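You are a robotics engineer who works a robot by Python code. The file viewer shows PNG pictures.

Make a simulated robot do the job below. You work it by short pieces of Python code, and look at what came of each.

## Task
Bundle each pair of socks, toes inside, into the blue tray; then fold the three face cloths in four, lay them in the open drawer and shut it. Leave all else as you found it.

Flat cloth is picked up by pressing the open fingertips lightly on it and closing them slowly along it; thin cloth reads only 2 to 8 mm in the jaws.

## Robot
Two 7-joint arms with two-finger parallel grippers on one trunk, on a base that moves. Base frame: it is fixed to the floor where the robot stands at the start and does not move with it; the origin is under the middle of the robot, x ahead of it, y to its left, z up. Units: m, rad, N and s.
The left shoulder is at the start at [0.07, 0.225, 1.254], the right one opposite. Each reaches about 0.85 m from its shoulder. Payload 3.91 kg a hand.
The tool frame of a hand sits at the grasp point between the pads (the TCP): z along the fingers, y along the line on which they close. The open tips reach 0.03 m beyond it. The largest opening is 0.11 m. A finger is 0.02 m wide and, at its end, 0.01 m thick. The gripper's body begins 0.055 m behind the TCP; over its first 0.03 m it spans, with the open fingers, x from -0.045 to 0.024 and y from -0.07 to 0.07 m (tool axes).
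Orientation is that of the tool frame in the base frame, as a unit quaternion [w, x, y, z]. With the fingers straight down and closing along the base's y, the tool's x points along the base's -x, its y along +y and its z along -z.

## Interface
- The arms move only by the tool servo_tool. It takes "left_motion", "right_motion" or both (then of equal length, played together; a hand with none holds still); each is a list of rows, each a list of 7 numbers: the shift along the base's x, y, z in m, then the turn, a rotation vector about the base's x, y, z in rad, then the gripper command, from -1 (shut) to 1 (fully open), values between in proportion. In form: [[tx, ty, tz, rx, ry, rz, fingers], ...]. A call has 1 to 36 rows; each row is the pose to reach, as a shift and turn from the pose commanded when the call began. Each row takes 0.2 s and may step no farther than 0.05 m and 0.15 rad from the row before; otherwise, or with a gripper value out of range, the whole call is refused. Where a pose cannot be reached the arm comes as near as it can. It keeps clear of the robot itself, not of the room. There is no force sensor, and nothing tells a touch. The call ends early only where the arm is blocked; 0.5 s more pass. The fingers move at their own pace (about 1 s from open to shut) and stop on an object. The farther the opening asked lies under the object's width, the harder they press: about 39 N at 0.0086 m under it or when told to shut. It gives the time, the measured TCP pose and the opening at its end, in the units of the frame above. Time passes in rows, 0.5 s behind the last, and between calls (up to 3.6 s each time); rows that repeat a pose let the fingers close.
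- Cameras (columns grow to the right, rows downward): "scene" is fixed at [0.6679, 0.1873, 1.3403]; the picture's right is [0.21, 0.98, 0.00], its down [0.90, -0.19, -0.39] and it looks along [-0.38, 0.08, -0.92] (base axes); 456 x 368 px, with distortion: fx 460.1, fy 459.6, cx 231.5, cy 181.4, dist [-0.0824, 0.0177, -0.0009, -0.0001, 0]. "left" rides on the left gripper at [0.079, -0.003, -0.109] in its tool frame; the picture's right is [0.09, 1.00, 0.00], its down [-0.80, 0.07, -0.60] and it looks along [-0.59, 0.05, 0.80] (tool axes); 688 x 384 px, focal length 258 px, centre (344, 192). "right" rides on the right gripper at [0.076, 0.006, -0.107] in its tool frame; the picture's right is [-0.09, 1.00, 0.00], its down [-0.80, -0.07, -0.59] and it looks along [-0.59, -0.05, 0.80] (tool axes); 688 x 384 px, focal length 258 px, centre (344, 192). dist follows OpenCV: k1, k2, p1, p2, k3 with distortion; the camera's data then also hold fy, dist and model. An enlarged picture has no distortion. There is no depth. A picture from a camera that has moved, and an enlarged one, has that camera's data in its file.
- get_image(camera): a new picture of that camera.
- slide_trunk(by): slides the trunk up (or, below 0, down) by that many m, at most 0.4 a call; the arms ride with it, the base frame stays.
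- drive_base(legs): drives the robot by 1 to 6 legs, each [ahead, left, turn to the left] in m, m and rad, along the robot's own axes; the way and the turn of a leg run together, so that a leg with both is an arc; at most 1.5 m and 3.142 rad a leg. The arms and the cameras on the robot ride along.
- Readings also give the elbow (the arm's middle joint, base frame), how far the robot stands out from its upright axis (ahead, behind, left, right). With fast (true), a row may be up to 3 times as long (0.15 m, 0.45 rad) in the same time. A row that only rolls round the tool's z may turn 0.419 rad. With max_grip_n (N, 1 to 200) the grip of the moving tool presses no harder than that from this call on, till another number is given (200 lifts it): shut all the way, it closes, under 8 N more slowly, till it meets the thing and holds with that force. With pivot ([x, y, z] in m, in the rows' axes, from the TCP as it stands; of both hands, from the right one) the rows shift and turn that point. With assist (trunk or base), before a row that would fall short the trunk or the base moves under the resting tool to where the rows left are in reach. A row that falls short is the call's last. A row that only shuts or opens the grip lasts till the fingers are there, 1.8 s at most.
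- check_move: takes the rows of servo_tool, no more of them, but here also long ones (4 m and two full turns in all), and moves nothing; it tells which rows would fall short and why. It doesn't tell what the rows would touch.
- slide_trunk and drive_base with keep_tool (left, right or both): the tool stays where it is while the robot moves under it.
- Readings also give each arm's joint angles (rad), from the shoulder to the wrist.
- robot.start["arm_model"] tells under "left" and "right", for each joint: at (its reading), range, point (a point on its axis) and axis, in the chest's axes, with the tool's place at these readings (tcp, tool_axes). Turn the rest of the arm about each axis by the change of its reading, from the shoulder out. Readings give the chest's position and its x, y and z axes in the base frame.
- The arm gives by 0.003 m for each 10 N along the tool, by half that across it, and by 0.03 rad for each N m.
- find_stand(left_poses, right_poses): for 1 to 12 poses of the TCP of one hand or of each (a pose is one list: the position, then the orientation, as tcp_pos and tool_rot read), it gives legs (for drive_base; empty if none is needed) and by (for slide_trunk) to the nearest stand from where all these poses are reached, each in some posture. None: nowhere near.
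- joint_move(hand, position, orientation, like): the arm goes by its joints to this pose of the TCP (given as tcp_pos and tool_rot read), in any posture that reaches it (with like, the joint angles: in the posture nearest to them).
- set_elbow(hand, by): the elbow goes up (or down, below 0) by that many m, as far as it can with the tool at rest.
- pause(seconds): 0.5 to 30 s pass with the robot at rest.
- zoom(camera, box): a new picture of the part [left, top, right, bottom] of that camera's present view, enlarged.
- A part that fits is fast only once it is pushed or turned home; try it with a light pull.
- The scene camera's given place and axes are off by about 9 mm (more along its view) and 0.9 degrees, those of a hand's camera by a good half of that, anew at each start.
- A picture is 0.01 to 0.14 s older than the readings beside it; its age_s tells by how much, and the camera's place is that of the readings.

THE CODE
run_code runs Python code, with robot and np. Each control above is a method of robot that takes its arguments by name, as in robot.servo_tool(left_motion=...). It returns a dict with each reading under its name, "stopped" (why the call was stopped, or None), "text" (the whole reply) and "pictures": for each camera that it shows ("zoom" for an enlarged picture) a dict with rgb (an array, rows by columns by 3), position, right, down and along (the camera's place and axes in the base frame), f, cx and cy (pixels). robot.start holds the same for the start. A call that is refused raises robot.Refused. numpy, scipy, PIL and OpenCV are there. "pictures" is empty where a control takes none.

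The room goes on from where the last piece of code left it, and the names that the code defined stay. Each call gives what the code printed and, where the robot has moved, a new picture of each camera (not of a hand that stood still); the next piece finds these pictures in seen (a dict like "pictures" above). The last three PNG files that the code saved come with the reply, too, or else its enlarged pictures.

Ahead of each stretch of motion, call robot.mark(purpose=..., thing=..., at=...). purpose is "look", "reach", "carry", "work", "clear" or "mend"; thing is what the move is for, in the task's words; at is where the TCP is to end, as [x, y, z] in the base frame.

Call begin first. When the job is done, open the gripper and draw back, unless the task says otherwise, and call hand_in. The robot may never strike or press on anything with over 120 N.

Request:
begin()

```text
The code runs in /workdir/runs/start0.
time_s: 0.0
left_tcp_pos: [0.2836, 0.3842, 0.6995]
left_tool_rot: [-0.002, -0.001, 1.0, -0.001]
left_grip_width: 0.11
left_joint angles: [-0.312, -0.077, 0.667, 1.726, -0.778, -1.379, 0.112]
left_elbow: [-0.007, 0.214, 0.964]
right_tcp_pos: [0.3063, 0.0312, 0.7925]
right_tool_rot: [-0.001, -0.001, 1.0, 0.001]
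right_grip_width: 0.11
right_joint angles: [0.955, 0.175, -1.606, 1.646, -1.463, -0.614, 3.016]
right_elbow: [0.314, -0.257, 1.081]
trunk travel left (down, up): [-0.749, 0.191]
robot x, y, heading: [0.0005, 0.0008, 0.003]
stands out: [0.41, 0.26, 0.46, 0.31]
chest position: [0.0032, 0.0014, 1.2538]
chest axes: [[1.0, 0.0, -0.0025], [0.0, 1.0, -0.0011], [0.0025, 0.0011, 1.0]]
at 0 s; pictures: scene, right, left
```

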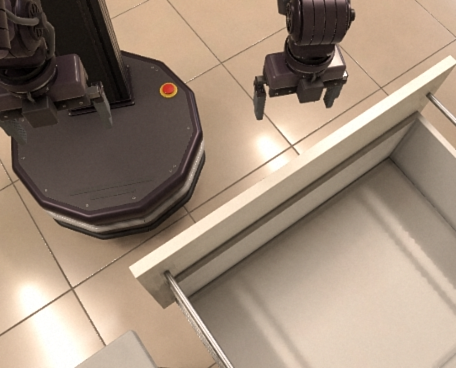

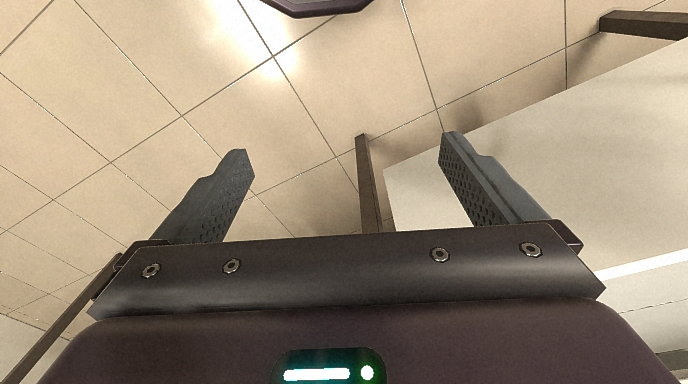

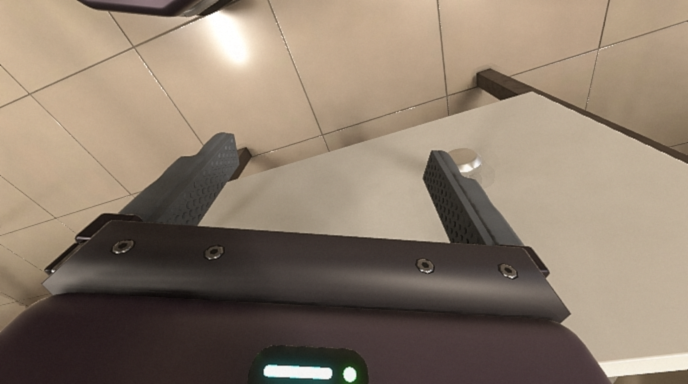

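```python
import json
s=robot.start
for k,v in s.items():
    if k=='pictures':
        for c,p in v.items():
            print(c,{a:(b if a!='rgb' else b.shape) for a,b in p.items()})
    else: print(k,v)
print([m for m in dir(robot) if not m.startswith('_')])
import os; print(os.getcwd(), os.listdir('.'))
```

```text
stopped None
text time_s: 0.0
left_tcp_pos: [0.2836, 0.3842, 0.6995]
left_tool_rot: [-0.002, -0.001, 1.0, -0.001]
left_grip_width: 0.11
left_joint angles: [-0.312, -0.077, 0.667, 1.726, -0.778, -1.379, 0.112]
left_elbow: [-0.007, 0.214, 0.964]
right_tcp_pos: [0.3063, 0.0312, 0.7925]
right_tool_rot: [-0.001, -0.001, 1.0, 0.001]
right_grip_width: 0.11
right_joint angles: [0.955, 0.175, -1.606, 1.646, -1.463, -0.614, 3.016]
right_elbow: [0.314, -0.257, 1.081]
trunk travel left (down, up): [-0.749, 0.191]
robot x, y, heading: [0.0005, 0.0008, 0.003]
stands out: [0.41, 0.26, 0.46, 0.31]
chest position: [0.0032, 0.0014, 1.2538]
chest axes: [[1.0, 0.0, -0.0025], [0.0, 1.0, -0.0011], [0.0025, 0.0011, 1.0]]
time_s 0.0
left_tcp_pos [0.2836, 0.3842, 0.6995]
left_tool_rot [-0.002, -0.001, 1.0, -0.001]
left_grip_width 0.11
left_joint angles [-0.312, -0.077, 0.667, 1.726, -0.778, -1.379, 0.112]
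left_elbow [-0.007, 0.214, 0.964]
right_tcp_pos [0.3063, 0.0312, 0.7925]
right_tool_rot [-0.001, -0.001, 1.0, 0.001]
right_grip_width 0.11
right_joint angles [0.955, 0.175, -1.606, 1.646, -1.463, -0.614, 3.016]
right_elbow [0.314, -0.257, 1.081]
trunk travel left (down, up) [-0.749, 0.191]
robot x, y, heading [0.0005, 0.0008, 0.003]
stands out [0.41, 0.26, 0.46, 0.31]
chest position [0.0032, 0.0014, 1.2538]
chest axes [[1.0, 0.0, -0.0025], [0.0, 1.0, -0.0011], [0.0025, 0.0011, 1.0]]
scene {'position': array([0.6679, 0.1873, 1.3403]), 'right': array([0.2104, 0.9776, 0.    ]), 'down': array([ 0.8994, -0.1936, -0.3919]), 'along': array([-0.3831,  0.0825, -0.92  ]), 'f': 460.1, 'cx': 231.5, 'cy': 181.4, 'fy': 459.6, 'dist': array([-0.0824,  0.0177, -0.0009, -0.0001,  0.    ]), 'model': 'radial', 'age_s': 0.1, 'rgb': (368, 456, 3)}
right {'position': array([0.2304, 0.0359, 0.9012]), 'right': array([0.0852, 0.9964, 0.0013]), 'down': array([ 0.8018, -0.0694,  0.5936]), 'along': array([ 0.5915, -0.0495, -0.8048]), 'f': 258.0, 'cx': 344.0, 'cy': 192.0, 'age_s': 0.027, 'rgb': (384, 688, 3)}
left {'position': array([0.2055, 0.3812, 0.8085]), 'right': array([-0.0878,  0.9961, -0.0038]), 'down': array([0.8019, 0.0729, 0.593 ]), 'along': array([ 0.5909,  0.049 , -0.8052]), 'f': 258.0, 'cx': 344.0, 'cy': 192.0, 'age_s': 0.028, 'rgb': (384, 688, 3)}
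arm_model {'left': {'at': [-0.31294, -0.07645, 0.66654, 1.72631, -0.77859, -1.37916, 0.11153], 'range': [[-1.15192, 2.96706], [-0.40143, 2.56563], [-2.56563, 2.56563], [0.03491, 2.51327], [-1.46608, 1.46608], [-2.00713, 2.00713], [-3.00197, 3.00197]], 'point': [[0.0668, 0.1536, 0.0005], [0.0668, 0.2236, 0.0006], [0.0394, 0.2168, -0.0848], [-0.0099, 0.2133, -0.2899], [0.2065, 0.3908, -0.3477], [0.2797, 0.3826, -0.3618], [0.2798, 0.3826, -0.4168]], 'axis': [[0.0, -1.0, -0.0011], [0.9522, 0.0003, -0.3055], [0.3046, 0.0754, 0.9495], [0.6071, -0.7835, -0.1326], [0.1872, -0.0211, 0.9821], [-0.1102, -0.9939, -0.0003], [-0.0021, -0.0001, 1.0]], 'slides': [False, False, False, False, False, False, False], 'tcp': [0.2801, 0.3827, -0.5518], 'tool_axes': [[-1.0, -0.0011, -0.0021], [-0.0011, 1.0, 0.0001], [0.0021, 0.0001, -1.0]]}, 'right': {'at': [0.95487, 0.17401, -1.6057, 1.6455, -1.46171, -0.61488, 3.01541], 'range': [[-1.15192, 2.96706], [-0.40143, 2.56563], [-2.56563, 2.56563], [0.03491, 2.51327], [-1.46608, 1.46608], [-2.00713, 2.00713], [-3.00197, 3.00197]], 'point': [[0.0668, -0.1564, 0.0002], [0.0668, -0.2264, 0.0001], [0.1393, -0.2419, -0.0509], [0.3109, -0.2585, -0.1726], [0.3445, 0.023, -0.2081], [0.3017, 0.0286, -0.2695], [0.3019, 0.0289, -0.3245]], 'axis': [[0.0, -1.0, -0.0011], [-0.5756, 0.0009, -0.8177], [0.8054, -0.1725, -0.5671], [0.5802, 0.0335, 0.8138], [0.8122, -0.0986, -0.575], [0.1237, 0.9923, 0.0046], [0.0029, 0.0043, -1.0]], 'slides': [False, False, False, False, False, False, False], 'tcp': [0.3023, 0.0295, -0.4595], 'tool_axes': [[-1.0, -0.0021, -0.0029], [-0.0021, 1.0, 0.0043], [0.0029, 0.0043, -1.0]]}}
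['Refused', 'start']
/workdir/runs/start0 ['now.json', '.link', '.new', '.mark', '.shown', 'printed.txt', 'pics']
at 0 s; pictures: none, as the robot has not moved
```

```python
from PIL import Image
import cv2
def save(p,name,scale=1):
    im=Image.fromarray(p['rgb'] if isinstance(p,dict) else p)
    if scale!=1: im=im.resize((int(im.width*scale),int(im.height*scale)),Image.LANCZOS)
    im.save(name)
r=robot.zoom(camera='scene',box=[0,0,456,368])
p=r['pictures']['zoom']; print({a:(b if a!='rgb' else b.shape) for a,b in p.items()})
save(p,'z_scene.png')
r=robot.zoom(camera='right',box=[0,0,688,384]); save(r['pictures']['zoom'],'z_r.png');print(r['pictures']['zoom']['rgb'].shape)
r=robot.zoom(camera='left',box=[0,0,688,384]); save(r['pictures']['zoom'],'z_l.png')
print(os.listdir('pics'))
```

```text
{'position': array([0.6679, 0.1873, 1.3403]), 'right': array([0.2104, 0.9776, 0.    ]), 'down': array([ 0.8994, -0.1936, -0.3919]), 'along': array([-0.3831,  0.0825, -0.92  ]), 'f': 444.7, 'cx': 231.5, 'cy': 183.1, 'age_s': 0.1, 'rgb': (373, 456, 3)}
(384, 688, 3)
['001_scene.png', '001_right.png', '004_zoom.png', '000_scene.png', '003_zoom.json', '000_left.json', '001_right.json', '000_left.png', '002_zoom.json', '000_scene.json', '000_right.png', '001_left.png', '001_left.json', '004_zoom.json', '003_zoom.png', '002_zoom.png', '001_scene.json', '000_right.json']
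at 0 s; pictures: z_scene.png, z_r.png, z_l.png
```

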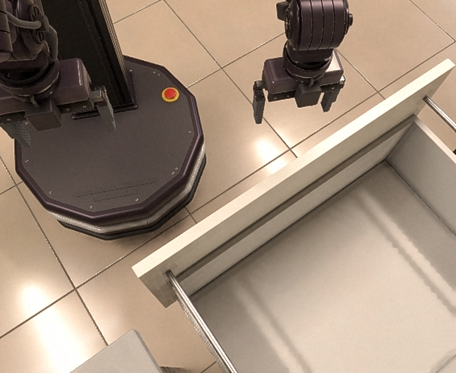

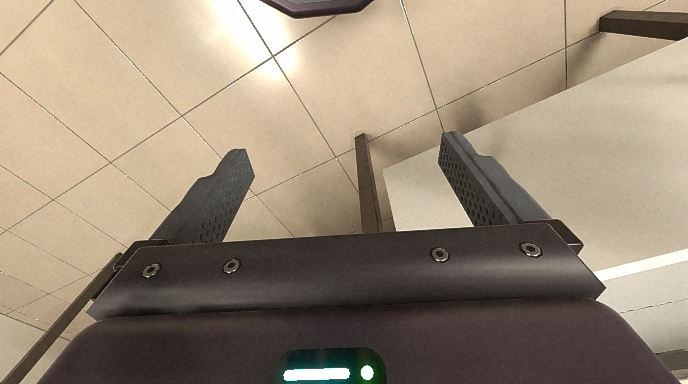

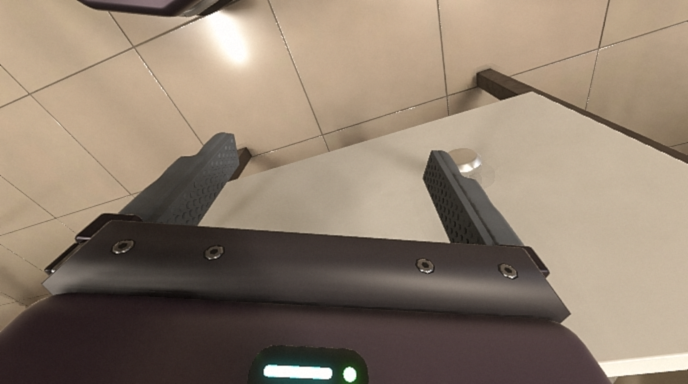

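```python
from scipy.spatial.transform import Rotation as R
def ray(p,u,v):
    x=(u-p['cx'])/p['f']; y=(v-p['cy'])/p.get('fy',p['f'])
    if 'dist' in p and p['dist'] is not None:
        K=np.array([[p['f'],0,p['cx']],[0,p.get('fy',p['f']),p['cy']],[0,0,1]])
        x,y=cv2.undistortPoints(np.array([[[u,v]]],float),K,np.array(p['dist'],float))[0,0]
    d=np.array(p['along'])+x*np.array(p['right'])+y*np.array(p['down'])
    return np.array(p['position']),d/np.linalg.norm(d)
def onz(p,u,v,z):
    o,d=ray(p,u,v); return o+d*(z-o[2])/d[2]
def proj(p,X):
    d=np.array(X,float)-p['position']
    x=d@p['right']/(d@p['along']); y=d@p['down']/(d@p['along'])
    if 'dist' in p:
        k=p['dist']; r2=x*x+y*y; s=1+k[0]*r2+k[1]*r2*r2
        x,y=x*s+2*k[2]*x*y+k[3]*(r2+2*x*x), y*s+k[2]*(r2+2*y*y)+2*k[3]*x*y
    return np.array([p['cx']+p['f']*x,p['cy']+p.get('fy',p['f'])*y])
def tri(obs):
    A=np.zeros((3,3));b=np.zeros(3);rs=[]
    for p,u,v in obs:
        o,d=ray(p,u,v);M=np.eye(3)-np.outer(d,d);A+=M;b+=M@o;rs.append((o,M))
    X=np.linalg.solve(A,b)
    return X,[float(np.linalg.norm(M@(X-o))) for o,M in rs]
np.set_printoptions(precision=4,suppress=True)
P0=robot.start['pictures']
S,Rr,L=P0['scene'],P0['right'],P0['left']
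print('floor pts right cam',[onz(Rr,u,v,0) for u,v in [(362,135),(603,20)]])
print('floor pts left cam',[onz(L,u,v,0) for u,v in [(245,152),(482,76)]])
print('drawer corner bottom right?',tri([(S,163,308),(Rr,384,170)]))
for z in (0.6,0.7,0.75,0.8,0.85): print(z,onz(S,131,266,z),onz(S,451,57,z),onz(S,131,330,z))
a=robot.zoom(camera='right',box=[0,200,200,384])['pictures']['zoom'];save(a['rgb'][::-1,::-1],'a.png')
a=robot.zoom(camera='right',box=[488,200,688,384])['pictures']['zoom'];save(a['rgb'][::-1,::-1],'b.png')
a=robot.zoom(camera='scene',box=[40,250,260,368])['pictures']['zoom'];save(a,'c.png',1.5)
```

```text
floor pts right cam [array([0.6351, 0.0699, 0.    ]), array([0.3375, 0.7852, 0.    ])]
floor pts left cam [array([0.6571, 0.0702, 0.    ]), array([0.3436, 0.7946, 0.    ])]
drawer corner bottom right? (array([0.5219, 0.0899, 0.4397]), [0.006201963130307393, 0.006201963130307377])
0.6 [0.4721 0.0617 0.6   ] [0.1849 0.7474 0.6   ] [0.5726 0.048  0.6   ]
0.7 [0.4985 0.0787 0.7   ] [0.2502 0.6717 0.7   ] [0.5855 0.0668 0.7   ]
0.75 [0.5117 0.0871 0.75  ] [0.2828 0.6339 0.75  ] [0.5919 0.0762 0.75  ]
0.8 [0.525  0.0956 0.8   ] [0.3154 0.5961 0.8   ] [0.5984 0.0856 0.8   ]
0.85 [0.5382 0.1041 0.85  ] [0.348  0.5583 0.85  ] [0.6048 0.095  0.85  ]
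at 0 s; pictures: a.png, b.png, c.png
```

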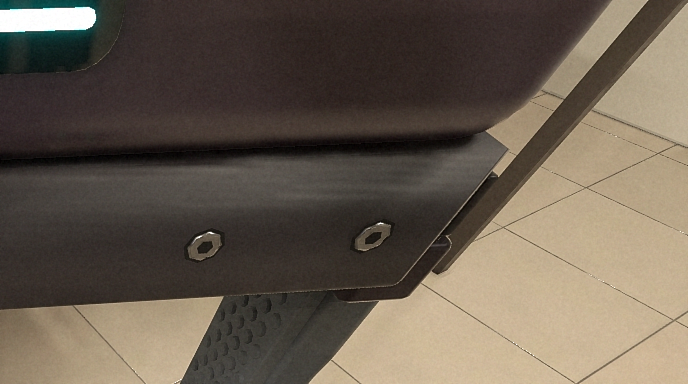

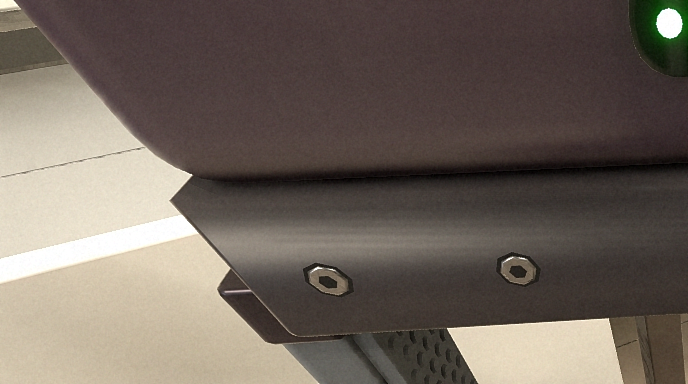

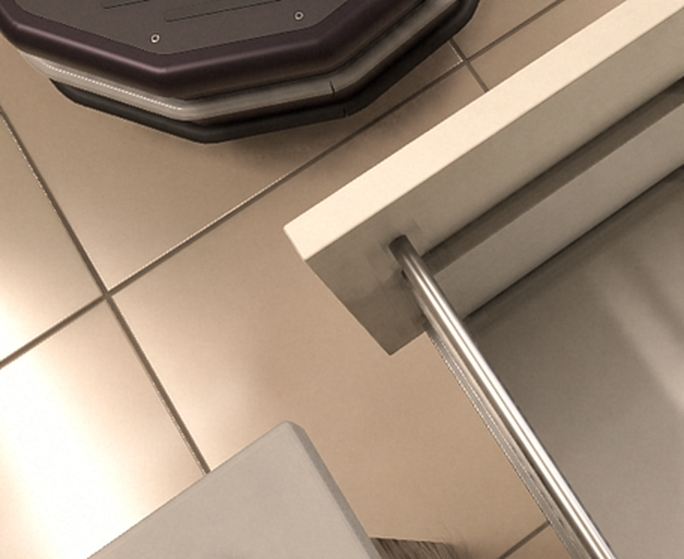

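```python
print(onz(Rr,118,256,0))
AM=robot.start['arm_model']
def q2R(q): return R.from_quat([q[1],q[2],q[3],q[0]])
def R2q(r):
    x,y,z,w=r.as_quat(); return [float(w),float(x),float(y),float(z)]
DOWN=q2R([0,0,1,0])
def ori(yaw=0,pitch=0,roll=0):
    # fingers down; pitch>0 tips fingers towards the heading 'yaw'; roll>0 tips fingers to the left of the heading (degrees)
    return R.from_euler('z',yaw,degrees=True)*R.from_euler('x',roll,degrees=True)*R.from_euler('y',-pitch,degrees=True)*DOWN
def fk(h,q):
    m=AM[h]; Rm=np.eye(3); t=np.zeros(3); pts=[]
    for i in range(7):
        a=np.array(m['axis'][i]);a=a/np.linalg.norm(a); p=np.array(m['point'][i])
        pts.append(Rm@p+t)
        Ri=R.from_rotvec(a*(q[i]-m['at'][i])).as_matrix()
        t=t+Rm@(p-Ri@p); Rm=Rm@Ri
    return Rm@np.array(m['tcp'])+t, Rm@np.array(m['tool_axes']).T, pts
ST={'last':robot.start}
CMD={}
def sync(r,hands=('left','right')):
    for h in hands:
        g=CMD[h][2] if h in CMD else 1.0
        CMD[h]=[np.array(r[h+'_tcp_pos'],float),q2R(r[h+'_tool_rot']),g]
sync(robot.start)
def G(w): return float(np.clip(w/0.11*2-1,-1,1))
def brief(r):
    print('t',r['time_s'],'stopped',r['stopped'],'base',r.get('robot x, y, heading'),'chest z',r['chest position'][2])
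    for h in ('left','right'):
        print(' ',h,r[h+'_tcp_pos'],r[h+'_tool_rot'],'w',r[h+'_grip_width'],'q',r[h+'_joint angles'],'elb',r[h+'_elbow'])
from scipy.spatial.transform import Slerp
def seg(a,b,n,ease=True):
    out=[]
    dr=(b[1]*a[1].inv()).as_rotvec()
    for i in range(1,n+1):
        s=i/n
        if ease: s=0.5*s+0.5*(3*s*s-2*s**3)
        out.append([a[0]+(np.array(b[0])-a[0])*s,R.from_rotvec(dr*s)*a[1],a[2]+(b[2]-a[2])*min(1,i/n)])
    return out
def nrows(a,b,v=0.04,w=0.115):
    return max(1,int(np.ceil(max(np.linalg.norm(np.array(b[0])-a[0])/v,(b[1]*a[1].inv()).magnitude()/w))))
def rows(h,poses):
    p0,r0,_=CMD[h]
    return [[*map(float,np.array(p)-p0),*map(float,(r*r0.inv()).as_rotvec()),float(g)] for p,r,g in poses]
def play(left=None,right=None,check=False,quiet=False,**kw):
    n=max(len(left or []),len(right or []))
    P={h:(list(x)+[x[-1]]*(n-len(x))) for h,x in (('left',left),('right',right)) if x}
    r=None
    for i in range(0,n,36):
        a={h+'_motion':rows(h,P[h][i:i+36]) for h in P}
        if check:
            r=robot.check_move(**a); print(r['text']); return r
        r=robot.servo_tool(**a,**kw); ST['last']=r
        for h in P:
            e=P[h][i:i+36][-1]; CMD[h]=[np.array(e[0],float),e[1],e[2]]
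        if r['stopped'] or 'short' in r['text']:
            print(r['text']); 
            if r['stopped']: sync(r,list(P)); return r
    if not quiet: brief(r)
    return r
def line(h,p,r=None,g=None,v=0.04,w=0.115,n=None):
    a=CMD[h]; b=[np.array(p,float),a[1] if r is None else r,a[2] if g is None else g]
    return seg(a,b,n or nrows(a,b,v,w))
lp=line('left',[0.30,0.38,1.17],ori(30,38),n=16)
rp=line('right',[0.36,-0.20,1.17],ori(-10,38),n=16)
play(lp,rp,check=True)
```

```text
[ 1.2097 -1.2495  0.    ]
left hand would fall short: row 9, 10, 11, 12, 13, 14, 15, 16 (row 9: joint 4, 5 at its end (1 is at the shoulder); short by 0.008 m and 0.017 rad; the last pose is in reach with the trunk moved by -0.15 m; with assist the robot looks for a place from which the rows are in reach)
right hand would fall short: row 1, 2, 3, 4, 5, 6, 7, 8, 9, 10, 11, 12, 13, 14, 15, 16 (row 1: joint 5, 7 at its end (1 is at the shoulder); short by 0.013 m and 0.017 rad; the last pose is in reach with the trunk moved by -0.1 m; with assist the robot looks for a place from which the rows are in reach)
at 0 s; pictures: scene
```

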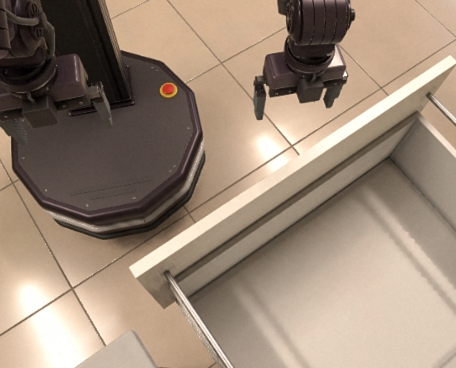

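```python
from scipy.optimize import least_squares
def chest(r=None):
    r=r or ST['last']; return np.array(r['chest position'],float),np.array(r['chest axes'],float).T
LO={h:np.array(AM[h]['range'])[:,0] for h in AM};HI={h:np.array(AM[h]['range'])[:,1] for h in AM}
_A={h:np.array(AM[h]['axis'])/np.linalg.norm(AM[h]['axis'],axis=1)[:,None] for h in AM}
_P={h:np.array(AM[h]['point']) for h in AM}
_K={h:[np.array([[0,-a[2],a[1]],[a[2],0,-a[0]],[-a[1],a[0],0]]) for a in _A[h]] for h in AM}
_T={h:R.from_matrix(np.array(AM[h]['tool_axes']).T).as_matrix() for h in AM}
def fkj(h,q):
    Rm=np.eye(3); t=np.zeros(3); pts=np.zeros((7,3)); ax=np.zeros((7,3)); d=np.array(q)-AM[h]['at']
    for i in range(7):
        p=_P[h][i]; pts[i]=Rm@p+t; ax[i]=Rm@_A[h][i]; K=_K[h][i]
        Ri=np.eye(3)+np.sin(d[i])*K+(1-np.cos(d[i]))*K@K
        t=t+Rm@(p-Ri@p); Rm=Rm@Ri
    x=Rm@np.array(AM[h]['tcp'])+t
    return x,Rm@_T[h],pts,np.vstack([np.cross(ax,x-pts).T,ax.T])
def ik(h,p,r,q0,ch=None,center=0.0,it=60):
    c,C=ch or chest(); pt=C.T@(np.array(p)-c); Rt=C.T@r.as_matrix(); q=np.clip(np.array(q0,float),LO[h],HI[h])
    mid=(LO[h]+HI[h])/2; half=(HI[h]-LO[h])/2
    for k in range(it):
        x,Rm,pts,J=fkj(h,q); e=np.r_[pt-x,0.3*cv2.Rodrigues(Rt@Rm.T)[0].ravel()]; J[3:]*=0.3
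        if center==0 and np.linalg.norm(e)<1e-4: break
        free=np.ones(7)
        for _ in range(3):
            Jf=J*free; Ji=Jf.T@np.linalg.inv(Jf@Jf.T+1e-4*np.eye(6)); dq=Ji@e
            if center and k<it-8: dq+=(np.diag(free)-Ji@Jf)@(-center*((q-mid)/half)**5/half)
            bad=((q<=LO[h]+1e-6)&(dq<0))|((q>=HI[h]-1e-6)&(dq>0))
            if not bad.any(): break
            free[bad]=0
        q=np.clip(q+dq*min(1,0.3/(np.abs(dq).max()+1e-9)),LO[h],HI[h])
    x,Rm,pts,J=fkj(h,q); err=np.linalg.norm(np.r_[pt-x,0.3*cv2.Rodrigues(Rt@Rm.T)[0].ravel()])
    return q,err,float(np.minimum(q-LO[h],HI[h]-q).min()),C@pts[3]+c
rng=np.random.default_rng(0)
def postures(h,p,r,ch=None,n=14):
    out=[]
    for i in range(n):
        q,e,m,el=ik(h,p,r,rng.uniform(LO[h],HI[h])*0.7,ch,center=0.5)
        if e<2e-3 and not any(np.abs(q-o[0]).max()<0.35 for o in out): out.append((q,m,el))
    return sorted(out,key=lambda o:-o[1])
for h,y in (('left',0.2),('right',-0.2)):
  for z,o in ((0.8,ori(0,0)),(0.8,ori(180,0)),(0.8,ori(90,0)),(0.8,ori(-90,0)),(1.1,ori(0,35)),(1.1,ori(180,-70))):
    print(h,z,R2q(o))
    for q,m,el in postures(h,[0.45,y,z],o)[:3]: print('   ',q.round(2),round(m,2),el.round(2))
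```

```text
left 0.8 [0.0, 0.0, 1.0, 0.0]
    [ 1.28  0.73 -1.8   1.6  -1.15 -0.23  2.41] 0.32 [0.3  0.41 1.18]
    [ 0.01 -0.04  0.01  1.71 -0.26 -1.73  0.24] 0.28 [0.09 0.21 0.95]
left 0.8 [0.0, -1.0, 6.123233995736766e-17, 0.0]
    [ 1.35  0.71 -1.9   1.61 -1.1  -0.19 -0.69] 0.37 [0.3  0.41 1.19]
    [ 0.07 -0.13  0.18  1.66 -0.8  -1.76 -2.53] 0.25 [0.11 0.19 0.96]
    [ 0.11  0.14 -0.36  1.64  0.95 -1.78  2.55] 0.23 [0.12 0.26 0.96]
left 0.8 [0.0, -0.7071067811865475, 0.7071067811865476, 0.0]
    [ 1.39  0.7  -1.96  1.61 -1.07 -0.16 -2.24] 0.4 [0.31 0.4  1.2 ]
    [ 0.01 -0.   -0.06  1.72 -0.01 -1.73  1.64] 0.28 [0.09 0.22 0.95]
    [ 0.02  0.05 -0.18  1.71  0.36 -1.73  1.39] 0.27 [0.1  0.24 0.95]
left 0.8 [0.0, 0.7071067811865475, 0.7071067811865476, 0.0]
    [ 1.34  0.72 -1.89  1.61 -1.11 -0.19  0.87] 0.36 [0.3  0.41 1.19]
    [ 0.01 -0.04  0.02  1.71 -0.26 -1.73 -1.32] 0.28 [0.09 0.21 0.95]
left 1.1 [0.3007057995042731, 0.0, 0.9537169507482269, 0.0]
    [ 2.21  1.02 -1.96  2.38 -1.3  -0.25  2.89] 0.11 [0.21 0.47 1.35]
    [-0.59  2.26  0.8   2.4  -1.07 -0.18  2.94] 0.06 [0.19 0.45 1.41]
    [ 0.18  0.2  -0.2   2.43  0.25 -1.98  0.03] 0.03 [0.14 0.28 0.97]
left 1.1 [-3.512142734218271e-17, -0.8191520442889919, 5.0158596452676243e-17, -0.5735764363510462]
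right 0.8 [0.0, 0.0, 1.0, 0.0]
    [ 1.26  0.73 -1.78  1.6  -1.16 -0.24  2.41] 0.31 [ 0.29 -0.41  1.18]
    [ 0.01 -0.03 -0.01  1.72 -0.17 -1.73  0.18] 0.28 [ 0.09 -0.22  0.95]
    [ 0.04  0.08 -0.23  1.69  0.54 -1.74 -0.3 ] 0.27 [ 0.1  -0.24  0.96]
right 0.8 [0.0, -1.0, 6.123233995736766e-17, 0.0]
    [ 1.34  0.72 -1.89  1.61 -1.11 -0.19 -0.7 ] 0.36 [ 0.3  -0.41  1.19]
    [ 0.11  0.14 -0.36  1.64  0.95 -1.78  2.55] 0.23 [ 0.12 -0.26  0.96]
right 0.8 [0.0, -0.7071067811865475, 0.7071067811865476, 0.0]
    [ 1.34  0.72 -1.88  1.61 -1.11 -0.19  0.87] 0.36 [ 0.3  -0.41  1.19]
    [ 0.01 -0.03 -0.    1.72 -0.21 -1.73 -1.36] 0.28 [ 0.09 -0.22  0.95]
    [ 0.03  0.07 -0.2   1.7   0.44 -1.74 -1.81] 0.27 [ 0.1  -0.24  0.96]
right 0.8 [0.0, 0.7071067811865475, 0.7071067811865476, 0.0]
    [ 1.38  0.7  -1.95  1.61 -1.08 -0.17 -2.25] 0.39 [ 0.3  -0.41  1.2 ]
    [ 0.01 -0.01 -0.04  1.72 -0.09 -1.73  1.7 ] 0.28 [ 0.09 -0.22  0.95]
    [ 0.05  0.09 -0.25  1.69  0.59 -1.74  1.23] 0.26 [ 0.1  -0.25  0.96]
right 1.1 [0.3007057995042731, 0.0, 0.9537169507482269, 0.0]
    [-0.59  2.26  0.8   2.4  -1.07 -0.18  2.94] 0.06 [ 0.19 -0.45  1.41]
    [ 0.2   0.27 -0.24  2.43  0.36 -1.99  0.  ] 0.02 [ 0.15 -0.3   0.97]
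right 1.1 [-3.512142734218271e-17, -0.8191520442889919, 5.0158596452676243e-17, -0.5735764363510462]
at 0 s; pictures: none, as the robot has not moved
```

```python
NAT=np.array([0.05,0.05,-0.1,1.7,0.1,-1.7,0.0])
c,C=chest(); ch=(c+[0,0,0.18],C)
for h,p,o in [('right',[0.52,-0.25,1.2],(0,35)),('right',[0.55,-0.25,1.15],(0,28)),('right',[0.55,-0.25,1.25],(0,40)),('left',[0.42,0.5,1.2],(35,35)),('left',[0.45,0.5,1.15],(35,28)),('left',[0.45,0.5,1.25],(35,40))]:
    q,e,m,el=ik(h,p,ori(*o),NAT,ch,center=0.3); print(h,p,o,q.round(2),round(e,4),round(m,2))
```

```text
right [0.52, -0.25, 1.2] (0, 35) [ 0.13  0.07 -0.04  2.15  0.42 -1.67 -0.35] 0.0 0.33
right [0.55, -0.25, 1.15] (0, 28) [ 0.2   0.02 -0.    1.94  0.28 -1.65 -0.28] 0.0 0.36
right [0.55, -0.25, 1.25] (0, 40) [ 0.27  0.07 -0.04  2.11  0.4  -1.69 -0.33] 0.0 0.31
left [0.42, 0.5, 1.2] (35, 35) [ 0.05  0.14  0.56  2.17  0.45 -1.68 -0.36] 0.0 0.33
left [0.45, 0.5, 1.15] (35, 28) [ 0.1   0.14  0.53  1.98  0.33 -1.66 -0.24] 0.0 0.35
left [0.45, 0.5, 1.25] (35, 40) [ 0.14  0.22  0.51  2.16  0.36 -1.7  -0.23] 0.0 0.31
at 0 s; pictures: none, as the robot has not moved
```

```python
robot.mark(purpose='look',thing='socks, face cloths and blue tray',at=[0.55,-0.25,1.2])
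r=robot.slide_trunk(by=0.18); ST['last']=r; sync(r); brief(r)
o=ori(0,33); q,e,m,el=ik('right',[0.54,-0.25,1.2],o,NAT,center=0.3)
r=robot.joint_move(hand='right',position=[0.54,-0.25,1.2],orientation=R2q(o),like=[float(x) for x in q]); ST['last']=r; sync(r); brief(r)
robot.mark(purpose='look',thing='socks, face cloths and blue tray',at=[0.44,0.5,1.2])
r=play(left=line('left',[0.44,0.5,1.2],ori(35,33)))
def flip(p,name,scale=1): save(p['rgb'][::-1,::-1],name,scale)
PIC={}
for c_ in ('left','right'):
    PIC[c_+'1']=robot.get_image(camera=c_)['pictures'][c_]; flip(PIC[c_+'1'],c_+'_f.png',1.5)
```

```text
t 2.7 stopped None base [0.0005, 0.0008, 0.003] chest z 1.4342
  left [0.2835, 0.3844, 0.8788] [-0.003, -0.001, 1.0, -0.002] w 0.11 q [-0.314, -0.077, 0.665, 1.724, -0.773, -1.379, 0.106] elb [-0.008, 0.214, 1.144]
  right [0.3067, 0.0318, 0.9719] [-0.002, -0.001, 1.0, 0.001] w 0.11 q [0.953, 0.173, -1.606, 1.641, -1.461, -0.616, 3.012] elb [0.313, -0.257, 1.261]
Traceback (most recent call last):
  File "code7", line 4, in <module>
    r=robot.joint_move(hand='right',position=[0.54,-0.25,1.2],orientation=R2q(o),like=[float(x) for x in q]); ST['last']=r; sync(r); brief(r)
Refused: it found no way there; nothing moved
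at 3 s; pictures: scene, right, left
```

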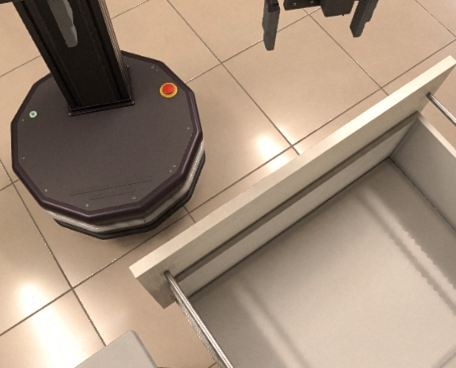

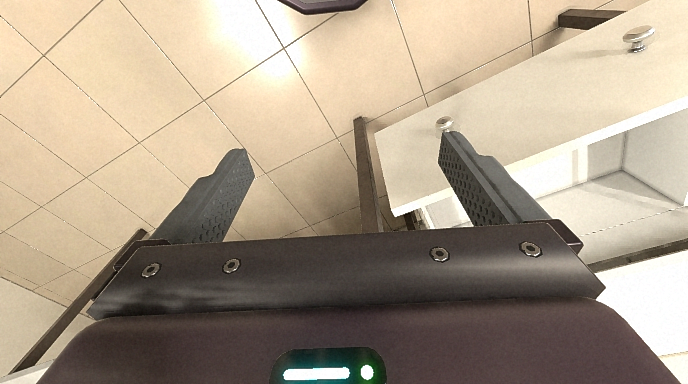

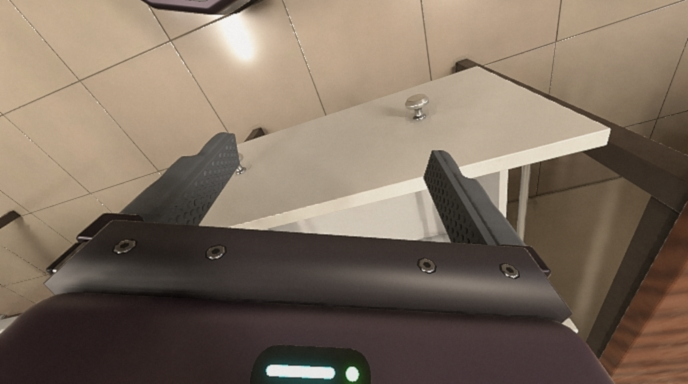

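```python
def jq(h): return np.array(ST['last'][h+'_joint angles'])
def jpath(h,q1,q0=None,ch=None):
    q0=jq(h) if q0 is None else q0
    c,C=ch or chest(); X=np.array([C@fkj(h,q0+(q1-q0)*s)[0]+c for s in np.linspace(0,1,21)])
    d=X[-1]-X[0]; t=np.clip((X-X[0])@d/(d@d+1e-9),0,1); dev=np.linalg.norm(X-X[0]-np.outer(t,d),axis=1).max()
    return dev,X[:,2].min()-min(X[0,2],X[-1,2]),X
for p,o in [([0.54,-0.25,1.2],(0,33)),([0.45,-0.1,1.15],(0,33)),([0.5,0.0,1.2],(0,33)),([0.5,0.0,1.2],(20,33)),([0.5,-0.2,1.2],(-30,33)),([0.5,-0.1,1.1],(-10,30))]:
    for j5 in (-0.9,-0.3,0.4):
        q0=NAT.copy(); q0[4]=j5;q0[6]=-j5; q0[2]=-j5*0.5
        q,e,m,el=ik('right',p,ori(*o),q0); dev,sink,X=jpath('right',q); print(p,o,q.round(2),round(e,4),round(m,2),round(dev,2),round(sink,2))
print(jpath('right',ik('right',[0.54,-0.25,1.2],ori(0,33),NAT,center=0.3)[0])[2])
```

```text
[0.54, -0.25, 1.2] (0, 33) [ 0.36 -0.31  0.46  2.01 -1.04 -1.77  0.51] 0.0 0.09 0.32 0.0
[0.54, -0.25, 1.2] (0, 33) [ 0.22 -0.13  0.21  2.06 -0.36 -1.7   0.12] 0.0 0.27 0.31 0.0
[0.54, -0.25, 1.2] (0, 33) [ 0.21  0.09 -0.06  2.06  0.47 -1.71 -0.37] 0.0 0.3 0.29 0.0
[0.45, -0.1, 1.15] (0, 33) [ 0.01 -0.03 -0.19  2.19 -1.09 -1.71  1.24] 0.0 0.3 0.19 0.0
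[0.45, -0.1, 1.15] (0, 33) [ 0.03  0.27 -0.45  2.24 -0.31 -1.64  0.82] 0.0 0.28 0.17 0.0
[0.45, -0.1, 1.15] (0, 33) [ 0.21  0.47 -0.8   2.23  0.56 -1.65  0.34] 0.0 0.29 0.17 0.0
[0.5, 0.0, 1.2] (0, 33) [ 0.34 -0.17 -0.41  1.9  -0.98 -1.87  1.33] 0.0 0.14 0.16 0.0
[0.5, 0.0, 1.2] (0, 33) [ 0.4   0.06 -0.66  1.96 -0.26 -1.79  0.92] 0.0 0.21 0.15 0.0
[0.5, 0.0, 1.2] (0, 33) [ 0.58  0.2  -0.96  1.95  0.52 -1.81  0.46] 0.0 0.2 0.15 0.0
[0.5, 0.0, 1.2] (20, 33) [ 0.24 -0.33 -0.2   1.93 -1.12 -1.78  0.91] 0.0 0.07 0.19 0.0
[0.5, 0.0, 1.2] (20, 33) [ 0.23 -0.11 -0.43  2.   -0.39 -1.7   0.47] 0.0 0.3 0.19 0.0
[0.5, 0.0, 1.2] (20, 33) [ 0.34  0.06 -0.69  2.    0.43 -1.7  -0.04] 0.0 0.31 0.19 0.0
[0.5, -0.2, 1.2] (-30, 33) [ 0.23  0.   -0.06  2.1  -0.87 -1.96  1.34] 0.0001 0.05 0.23 0.0
[0.5, -0.2, 1.2] (-30, 33) [ 0.25  0.32 -0.34  2.14 -0.15 -1.89  1.01] 0.0 0.12 0.2 0.0
[0.5, -0.2, 1.2] (-30, 33) [ 0.44  0.59 -0.71  2.12  0.59 -1.92  0.66] 0.0 0.09 0.18 0.0
[0.5, -0.1, 1.1] (-10, 30) [ 0.21  0.19 -0.39  1.92 -0.87 -1.61  1.45] 0.0 0.39 0.15 0.0
[0.5, -0.1, 1.1] (-10, 30) [ 0.2   0.3  -0.57  1.97 -0.15 -1.59  0.93] 0.0 0.42 0.16 0.0
[0.5, -0.1, 1.1] (-10, 30) [ 0.31  0.36 -0.83  1.93  0.7  -1.6   0.34] 0.0001 0.4 0.18 0.0
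[[ 0.305   0.0306  0.9728]
 [ 0.314   0.0725  0.9907]
 [ 0.327   0.1091  1.0138]
 [ 0.3439  0.1391  1.0409]
 [ 0.3643  0.1617  1.0707]
 [ 0.3877  0.1763  1.1018]
 [ 0.4134  0.1825  1.1327]
 [ 0.4405  0.1803  1.1622]
 [ 0.4679  0.1699  1.1892]
 [ 0.4948  0.152   1.2126]
 [ 0.5199  0.1272  1.2317]
 [ 0.5424  0.0967  1.2462]
 [ 0.5612  0.0614  1.2557]
 [ 0.5758  0.0227  1.2604]
 [ 0.5856 -0.0182  1.2606]
 [ 0.5902 -0.0601  1.2567]
 [ 0.5896 -0.1019  1.2492]
 [ 0.5838 -0.1426  1.2391]
 [ 0.5733 -0.1812  1.227 ]
 [ 0.5585 -0.2172  1.2137]
 [ 0.54   -0.25    1.2   ]]
at 3 s; pictures: none, as the robot has not moved
```

```python
p=[0.52,-0.08,1.17];o=ori(-12,32)
q,e,m,el=ik('right',p,o,[0.2,0.3,-0.57,1.97,-0.15,-1.59,0.93]); print(q,e,m,jpath('right',q)[:2])
robot.mark(purpose='look',thing='socks, face cloths and blue tray',at=p)
r=robot.joint_move(hand='right',position=p,orientation=R2q(o),like=[float(x) for x in q]); ST['last']=r; sync(r); brief(r)
robot.mark(purpose='look',thing='socks, face cloths and blue tray',at=[0.44,0.5,1.2])
r=play(left=line('left',[0.44,0.5,1.2],ori(35,33)))
def flip(p,name,scale=1): save(p['rgb'][::-1,::-1],name,scale)
PIC={}
for c_ in ('left','right'):
    PIC[c_+'1']=robot.get_image(camera=c_)['pictures'][c_]; flip(PIC[c_+'1'],c_+'_f.png',1.5)
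```

```text
[ 0.3545  0.209  -0.5847  1.9679 -0.1464 -1.7558  0.9353] 5.2454925681646545e-05 0.25129351825502644 (np.float64(0.16795747245040893), np.float64(0.0))
t 6.2 stopped None base [0.0005, 0.0008, 0.003] chest z 1.4343
  left [0.2835, 0.3842, 0.8796] [-0.002, -0.001, 1.0, -0.002] w 0.11 q [-0.312, -0.079, 0.668, 1.724, -0.775, -1.379, 0.105] elb [-0.007, 0.214, 1.144]
  right [0.5203, -0.0799, 1.1704] [0.273, 0.101, 0.956, -0.03] w 0.11 q [0.358, 0.216, -0.595, 1.976, -0.122, -1.765, 0.923] elb [0.189, -0.278, 1.163]
t 12.2 stopped None base [0.0005, 0.0008, 0.003] chest z 1.4334
  left [0.4386, 0.4988, 1.2005] [0.271, -0.288, 0.914, 0.088] w 0.11 q [0.204, 1.925, -0.456, 2.086, -0.906, -0.318, 2.595] elb [0.0679, 0.509, 1.531]
  right [0.5201, -0.0796, 1.1704] [0.273, 0.101, 0.956, -0.03] w 0.11 q [0.354, 0.216, -0.592, 1.981, -0.122, -1.766, 0.92] elb [0.188, -0.278, 1.162]
at 12 s; pictures: scene, right, left, left_f.png, right_f.png
```

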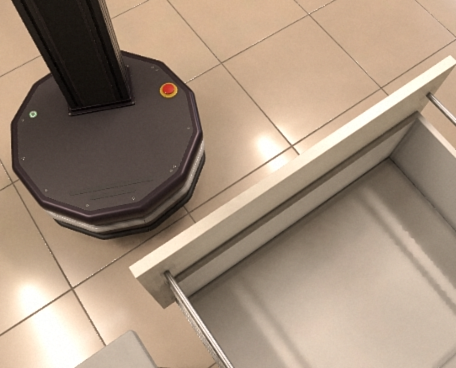

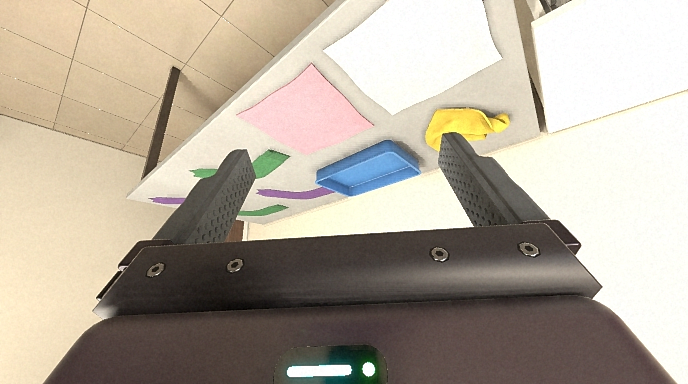

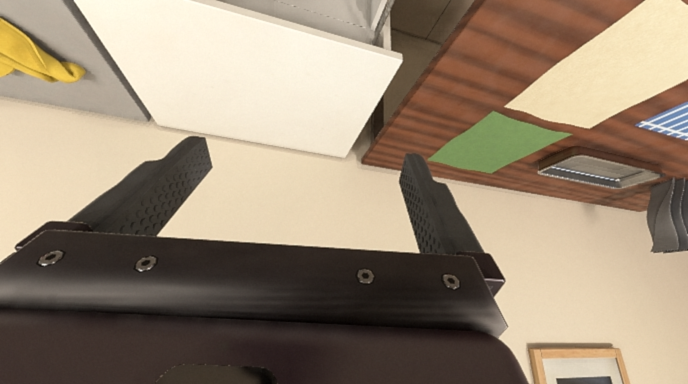

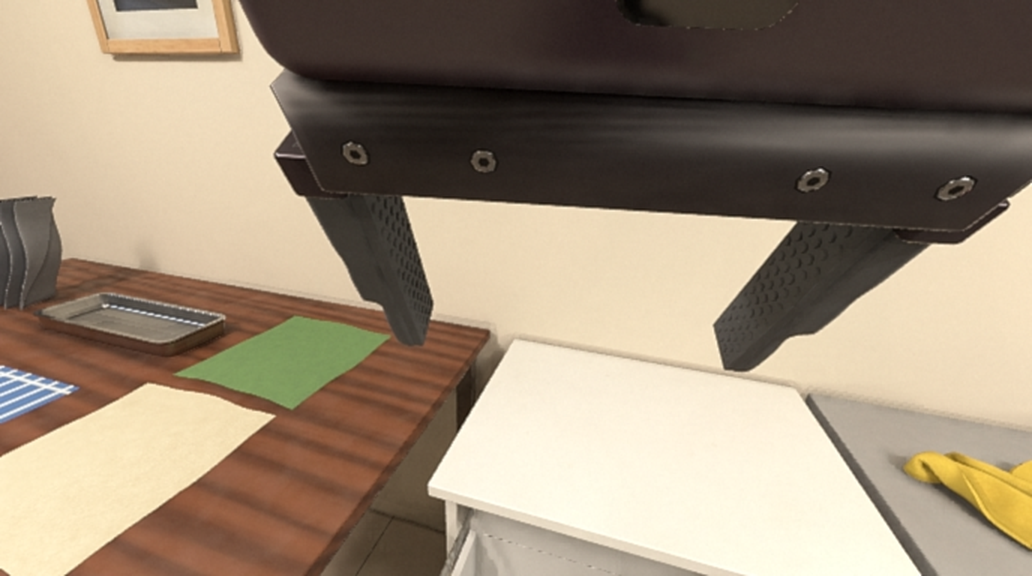

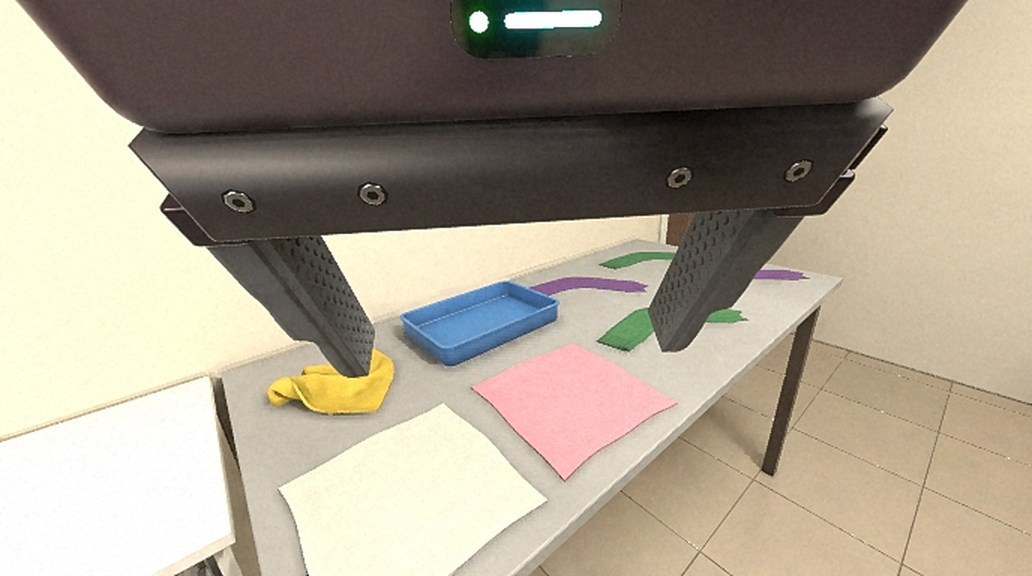

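```python
def Z(cam,box,name=None):
    p=robot.zoom(camera=cam,box=[int(b) for b in box])['pictures']['zoom']
    if name: flip(p,name)
    return p
R1,L1=PIC['right1'],PIC['left1']
Z('right',[130,120,350,240],'a.png');Z('right',[310,60,530,200],'b.png');Z('left',[400,0,688,200],'c.png')
print('table back-left corner',tri([(R1,540,133),(L1,150,120)]))
print('yellow tip',tri([(R1,509,120),(L1,84,74)]))
print('chest top back right',tri([(R1,548,133),(L1,157,123)]))
for z in (0.72,0.76,0.8):
    print(z,'table corner',onz(S,131,330,z),onz(R1,126,198,z),onz(R1,540,133,z))
    print('  white',[onz(R1,u,v,z)[:2] for u,v in [(324,51),(393,115),(502,58)]])
    print('  pink',[onz(R1,u,v,z)[:2] for u,v in [(311,64),(236,115),(305,154),(374,126)]])
    print('  green',[onz(L1,u,v,z)[:2] for u,v in [(428,159),(492,173),(571,134),(492,111)]])
print(onz(R1,176,68,0))
```

```text
table back-left corner (array([1.2616, 0.3785, 0.7684]), [0.002390875151294687, 0.002390875151294442])
yellow tip (array([1.107 , 0.2427, 0.7905]), [0.0003556958257805187, 0.0003556958257804533])
chest top back right (array([1.258 , 0.3978, 0.7738]), [0.001087804992665416, 0.0010878049926656798])
0.72 table corner [0.5881 0.0706 0.72  ] [ 1.2738 -1.4373  0.72  ] [1.3476 0.4218 0.72  ]
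  white [array([ 0.7944, -0.1881]), array([ 1.0696, -0.0667]), array([0.9448, 0.2033])]
  pink [array([ 0.8172, -0.229 ]), array([ 0.9134, -0.5075]), array([ 1.1899, -0.413 ]), array([ 1.1049, -0.1319])]
  green [array([0.8699, 1.308 ]), array([0.7492, 1.6325]), array([0.4372, 1.4988]), array([0.5609, 1.1815])]
0.76 table corner [0.5932 0.0781 0.76  ] [ 1.2044 -1.3269  0.76  ] [1.2723 0.3843 0.76  ]
  white [array([ 0.7632, -0.1771]), array([ 1.0165, -0.0653]), array([0.9016, 0.1832])]
  pink [array([ 0.7842, -0.2147]), array([ 0.8727, -0.471 ]), array([ 1.1272, -0.3841]), array([ 1.049 , -0.1253])]
  green [array([0.8288, 1.2416]), array([0.7172, 1.5414]), array([0.429 , 1.4179]), array([0.5433, 1.1247])]
0.8 table corner [0.5984 0.0856 0.8   ] [ 1.135  -1.2164  0.8   ] [1.1971 0.3469 0.8   ]
  white [array([ 0.7319, -0.166 ]), array([ 0.9634, -0.0639]), array([0.8584, 0.1631])]
  pink [array([ 0.7511, -0.2004]), array([ 0.832 , -0.4346]), array([ 1.0645, -0.3551]), array([ 0.9931, -0.1187])]
  green [array([0.7877, 1.1752]), array([0.6853, 1.4503]), array([0.4208, 1.337 ]), array([0.5257, 1.068 ])]
[ 1.1959 -1.2126  0.    ]
at 12 s; pictures: a.png, b.png, c.png
```

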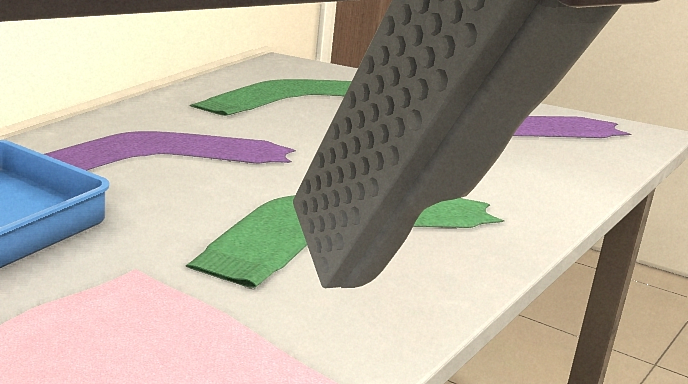

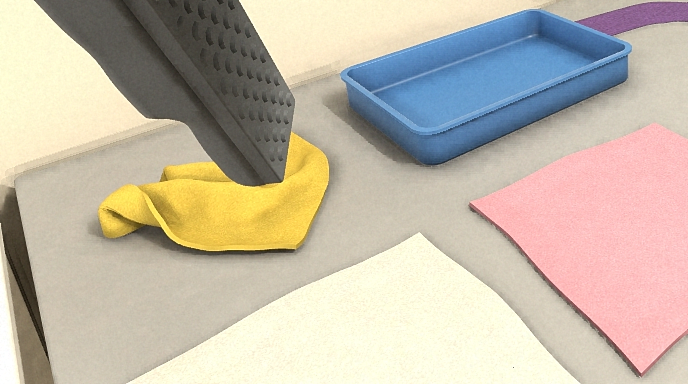

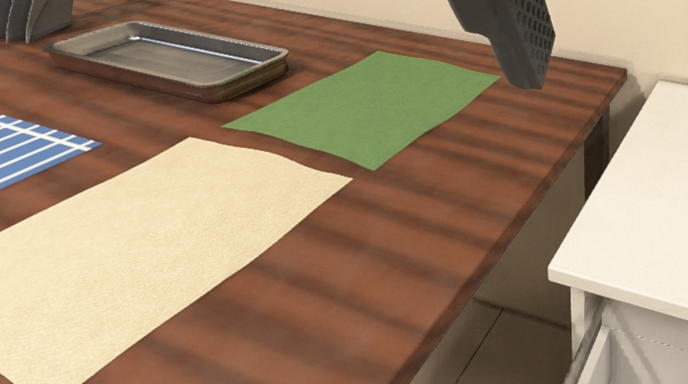

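```python
PSI=np.radians(23.5); A0=np.array([0.593,0.078,0.0]); RT=R.from_euler('z',PSI); ZT=0.76
def W(u,v,z=0.0): return A0+RT.apply([u,v,0])+[0,0,ZT+z]
def T(X): return RT.inv().apply(np.array(X)-A0-[0,0,ZT])
def tz(p,u,v,h=0.0): return T(onz(p,u,v,ZT+h))
za=Z('right',[130,120,350,240])
def fz(p,u,v,h=0.0): # pixel in the flipped picture
    H,Wd=p['rgb'].shape[:2]; return tz(p,Wd-1-u,H-1-v,h)
for n,pts in dict(g1=[(187,266),(255,288),(275,200),(503,220),(488,203)],p1=[(50,155),(140,132),(291,161),(295,149)],g2=[(190,106),(228,115),(275,81),(345,83)],p2=[(520,125),(632,133)],table=[(272,53),(425,383)]).items():
    print(n,[fz(za,*q)[:2].round(3).tolist() for q in pts])
zb=Z('right',[310,60,530,200])
print('tray',[fz(zb,*q,0.045)[:2].round(3).tolist() for q in [(343,72),(420,133),(631,47),(538,10)]],fz(zb,430,165))
print('yellow',[fz(zb,*q)[:2].round(3).tolist() for q in [(105,237),(297,251),(328,170),(165,170)]])
print('white',[tz(R1,u,v)[:2].round(3).tolist() for u,v in [(324,51),(393,115),(502,58)]])
print('pink',[tz(R1,u,v)[:2].round(3).tolist() for u,v in [(311,64),(236,115),(305,154),(374,126)]])
print('robot',T([0,0,0]),'legs',T([0.645,0.07,0]),T([1.196,-1.213,0]),T([0.34,0.79,0]),'drawer',T([0.522,0.09,0.7]))
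print('wall right floor line',[tz(R1,u,v,-ZT).round(2) for u,v in [(5,114),(140,154)]])
for z in (0.2,0.25,0.3): print(z,[onz(S,u,v,z)[:2] for u,v in [(72,112),(133,102),(95,210),(202,130),(12,135)]])
```

```text
g1 [[0.278, -0.685], [0.198, -0.7], [0.309, -0.902], [0.085, -1.044], [0.117, -1.081]]
p1 [[0.64, -0.803], [0.609, -0.973], [0.368, -1.032], [0.391, -1.077]]
g2 [[0.634, -1.132], [0.557, -1.137], [0.612, -1.358], [0.51, -1.431]]
p2 [[0.199, -1.404], [0.07, -1.477]]
table [[0.733, -1.529], [0.005, -0.672]]
tray [[0.656, -0.375], [0.433, -0.368], [0.431, -0.716], [0.647, -0.717]] [ 0.4302 -0.3746  0.    ]
yellow [[0.55, -0.054], [0.388, -0.197], [0.506, -0.28], [0.646, -0.133]]
white [[0.054, -0.302], [0.331, -0.3], [0.325, -0.027]]
pink [[0.059, -0.345], [0.038, -0.615], [0.306, -0.637], [0.337, -0.368]]
robot [-0.5749  0.1649 -0.76  ] legs [ 0.0445 -0.0281 -0.76  ] [ 0.0382 -1.4244 -0.76  ] [ 0.0519  0.7538 -0.76  ] drawer [-0.0603  0.0393 -0.06  ]
wall right floor line [array([-0.57, -2.65, -0.76]), array([ 0.18, -2.65, -0.76])]
0.2 [array([-0.1197, -0.1186]), array([-0.1146,  0.061 ]), array([ 0.1977, -0.0806]), array([0.0207, 0.2412]), array([-0.081 , -0.2962])]
0.25 [array([-0.0851, -0.1051]), array([-0.0803,  0.0665]), array([ 0.2183, -0.0688]), array([0.049 , 0.2388]), array([-0.0481, -0.275 ])]
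0.3 [array([-0.0506, -0.0917]), array([-0.046,  0.072]), array([ 0.2389, -0.0571]), array([0.0774, 0.2365]), array([-0.0153, -0.2538])]
at 12 s; pictures: 021_zoom.png, 022_zoom.png
```

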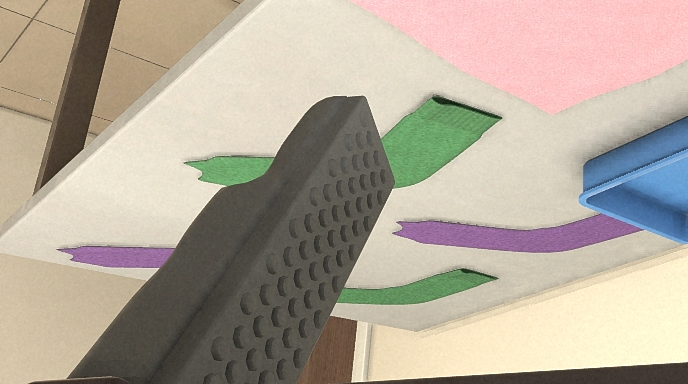

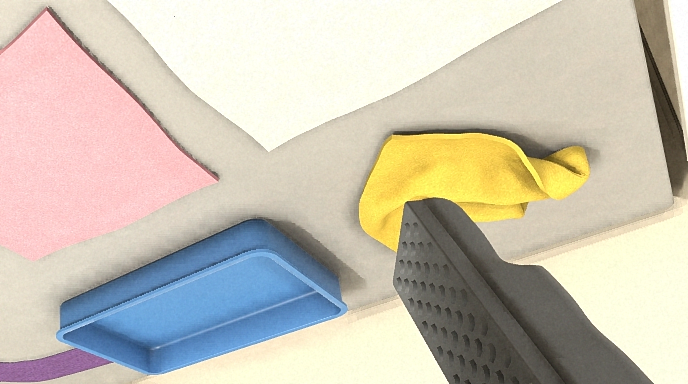

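```python
def base():
    return np.array(ST['last']['robot x, y, heading'],float)
def leg_to(u,v,hd=PSI,b=None):
    b=base() if b is None else b; d=R.from_euler('z',-b[2]).apply(np.r_[W(u,v)[:2]-b[:2],0])[:2]; th=hd-b[2]
    k=1 if abs(th)<1e-6 else (th/2)/np.sin(th/2)
    e=R.from_euler('z',-th/2).apply(np.r_[d,0])[:2]*k
    return [float(e[0]),float(e[1]),float(th)]
def oT(yaw=0,pitch=0,roll=0): return RT*ori(yaw,pitch,roll)
lg=leg_to(-0.15,-1.06); print(lg)
robot.mark(purpose='reach',thing='socks',at=[float(x) for x in W(0.37,-1.14,0.41)])
r=robot.drive_base(legs=[lg]); ST['last']=r; sync(r); brief(r); print(r['text']); print(T(np.r_[base()[:2],0]))
```

```text
[0.6677408376218534, -1.122140667922233, 0.40715237421866746]
t 18.7 stopped None base [0.8821, -0.9503, 0.42] chest z 1.4334
  left [1.0817, -0.3196, 1.2002] [0.246, -0.472, 0.834, 0.143] w 0.11 q [0.208, 1.927, -0.461, 2.086, -0.899, -0.316, 2.592] elb [0.738, -0.462, 1.532]
  right [1.3916, -0.8149, 1.1702] [0.273, -0.1, 0.957, 0.027] w 0.11 q [0.356, 0.216, -0.595, 1.983, -0.122, -1.768, 0.923] elb [1.169, -1.132, 1.163]
time_s: 18.7
left_tcp_pos: [1.0817, -0.3196, 1.2002]
left_tool_rot: [0.246, -0.472, 0.834, 0.143]
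left_grip_width: 0.11
left_joint angles: [0.208, 1.927, -0.461, 2.086, -0.899, -0.316, 2.592]
left_elbow: [0.738, -0.462, 1.532]
right_tcp_pos: [1.3916, -0.8149, 1.1702]
right_tool_rot: [0.273, -0.1, 0.957, 0.027]
right_grip_width: 0.11
right_joint angles: [0.356, 0.216, -0.595, 1.983, -0.122, -1.768, 0.923]
right_elbow: [1.169, -1.132, 1.163]
trunk travel left (down, up): [-0.929, 0.011]
robot x, y, heading: [0.8821, -0.9503, 0.42]
stands out: [0.56, 0.26, 0.58, 0.35]
chest position: [0.8882, -0.9511, 1.4334]
chest axes: [[0.9131, 0.4077, -0.0037], [-0.4077, 0.9131, -0.0007], [0.0031, 0.0022, 1.0]]
[-0.1449 -1.0583 -0.76  ]
at 19 s; pictures: scene, right, left
```

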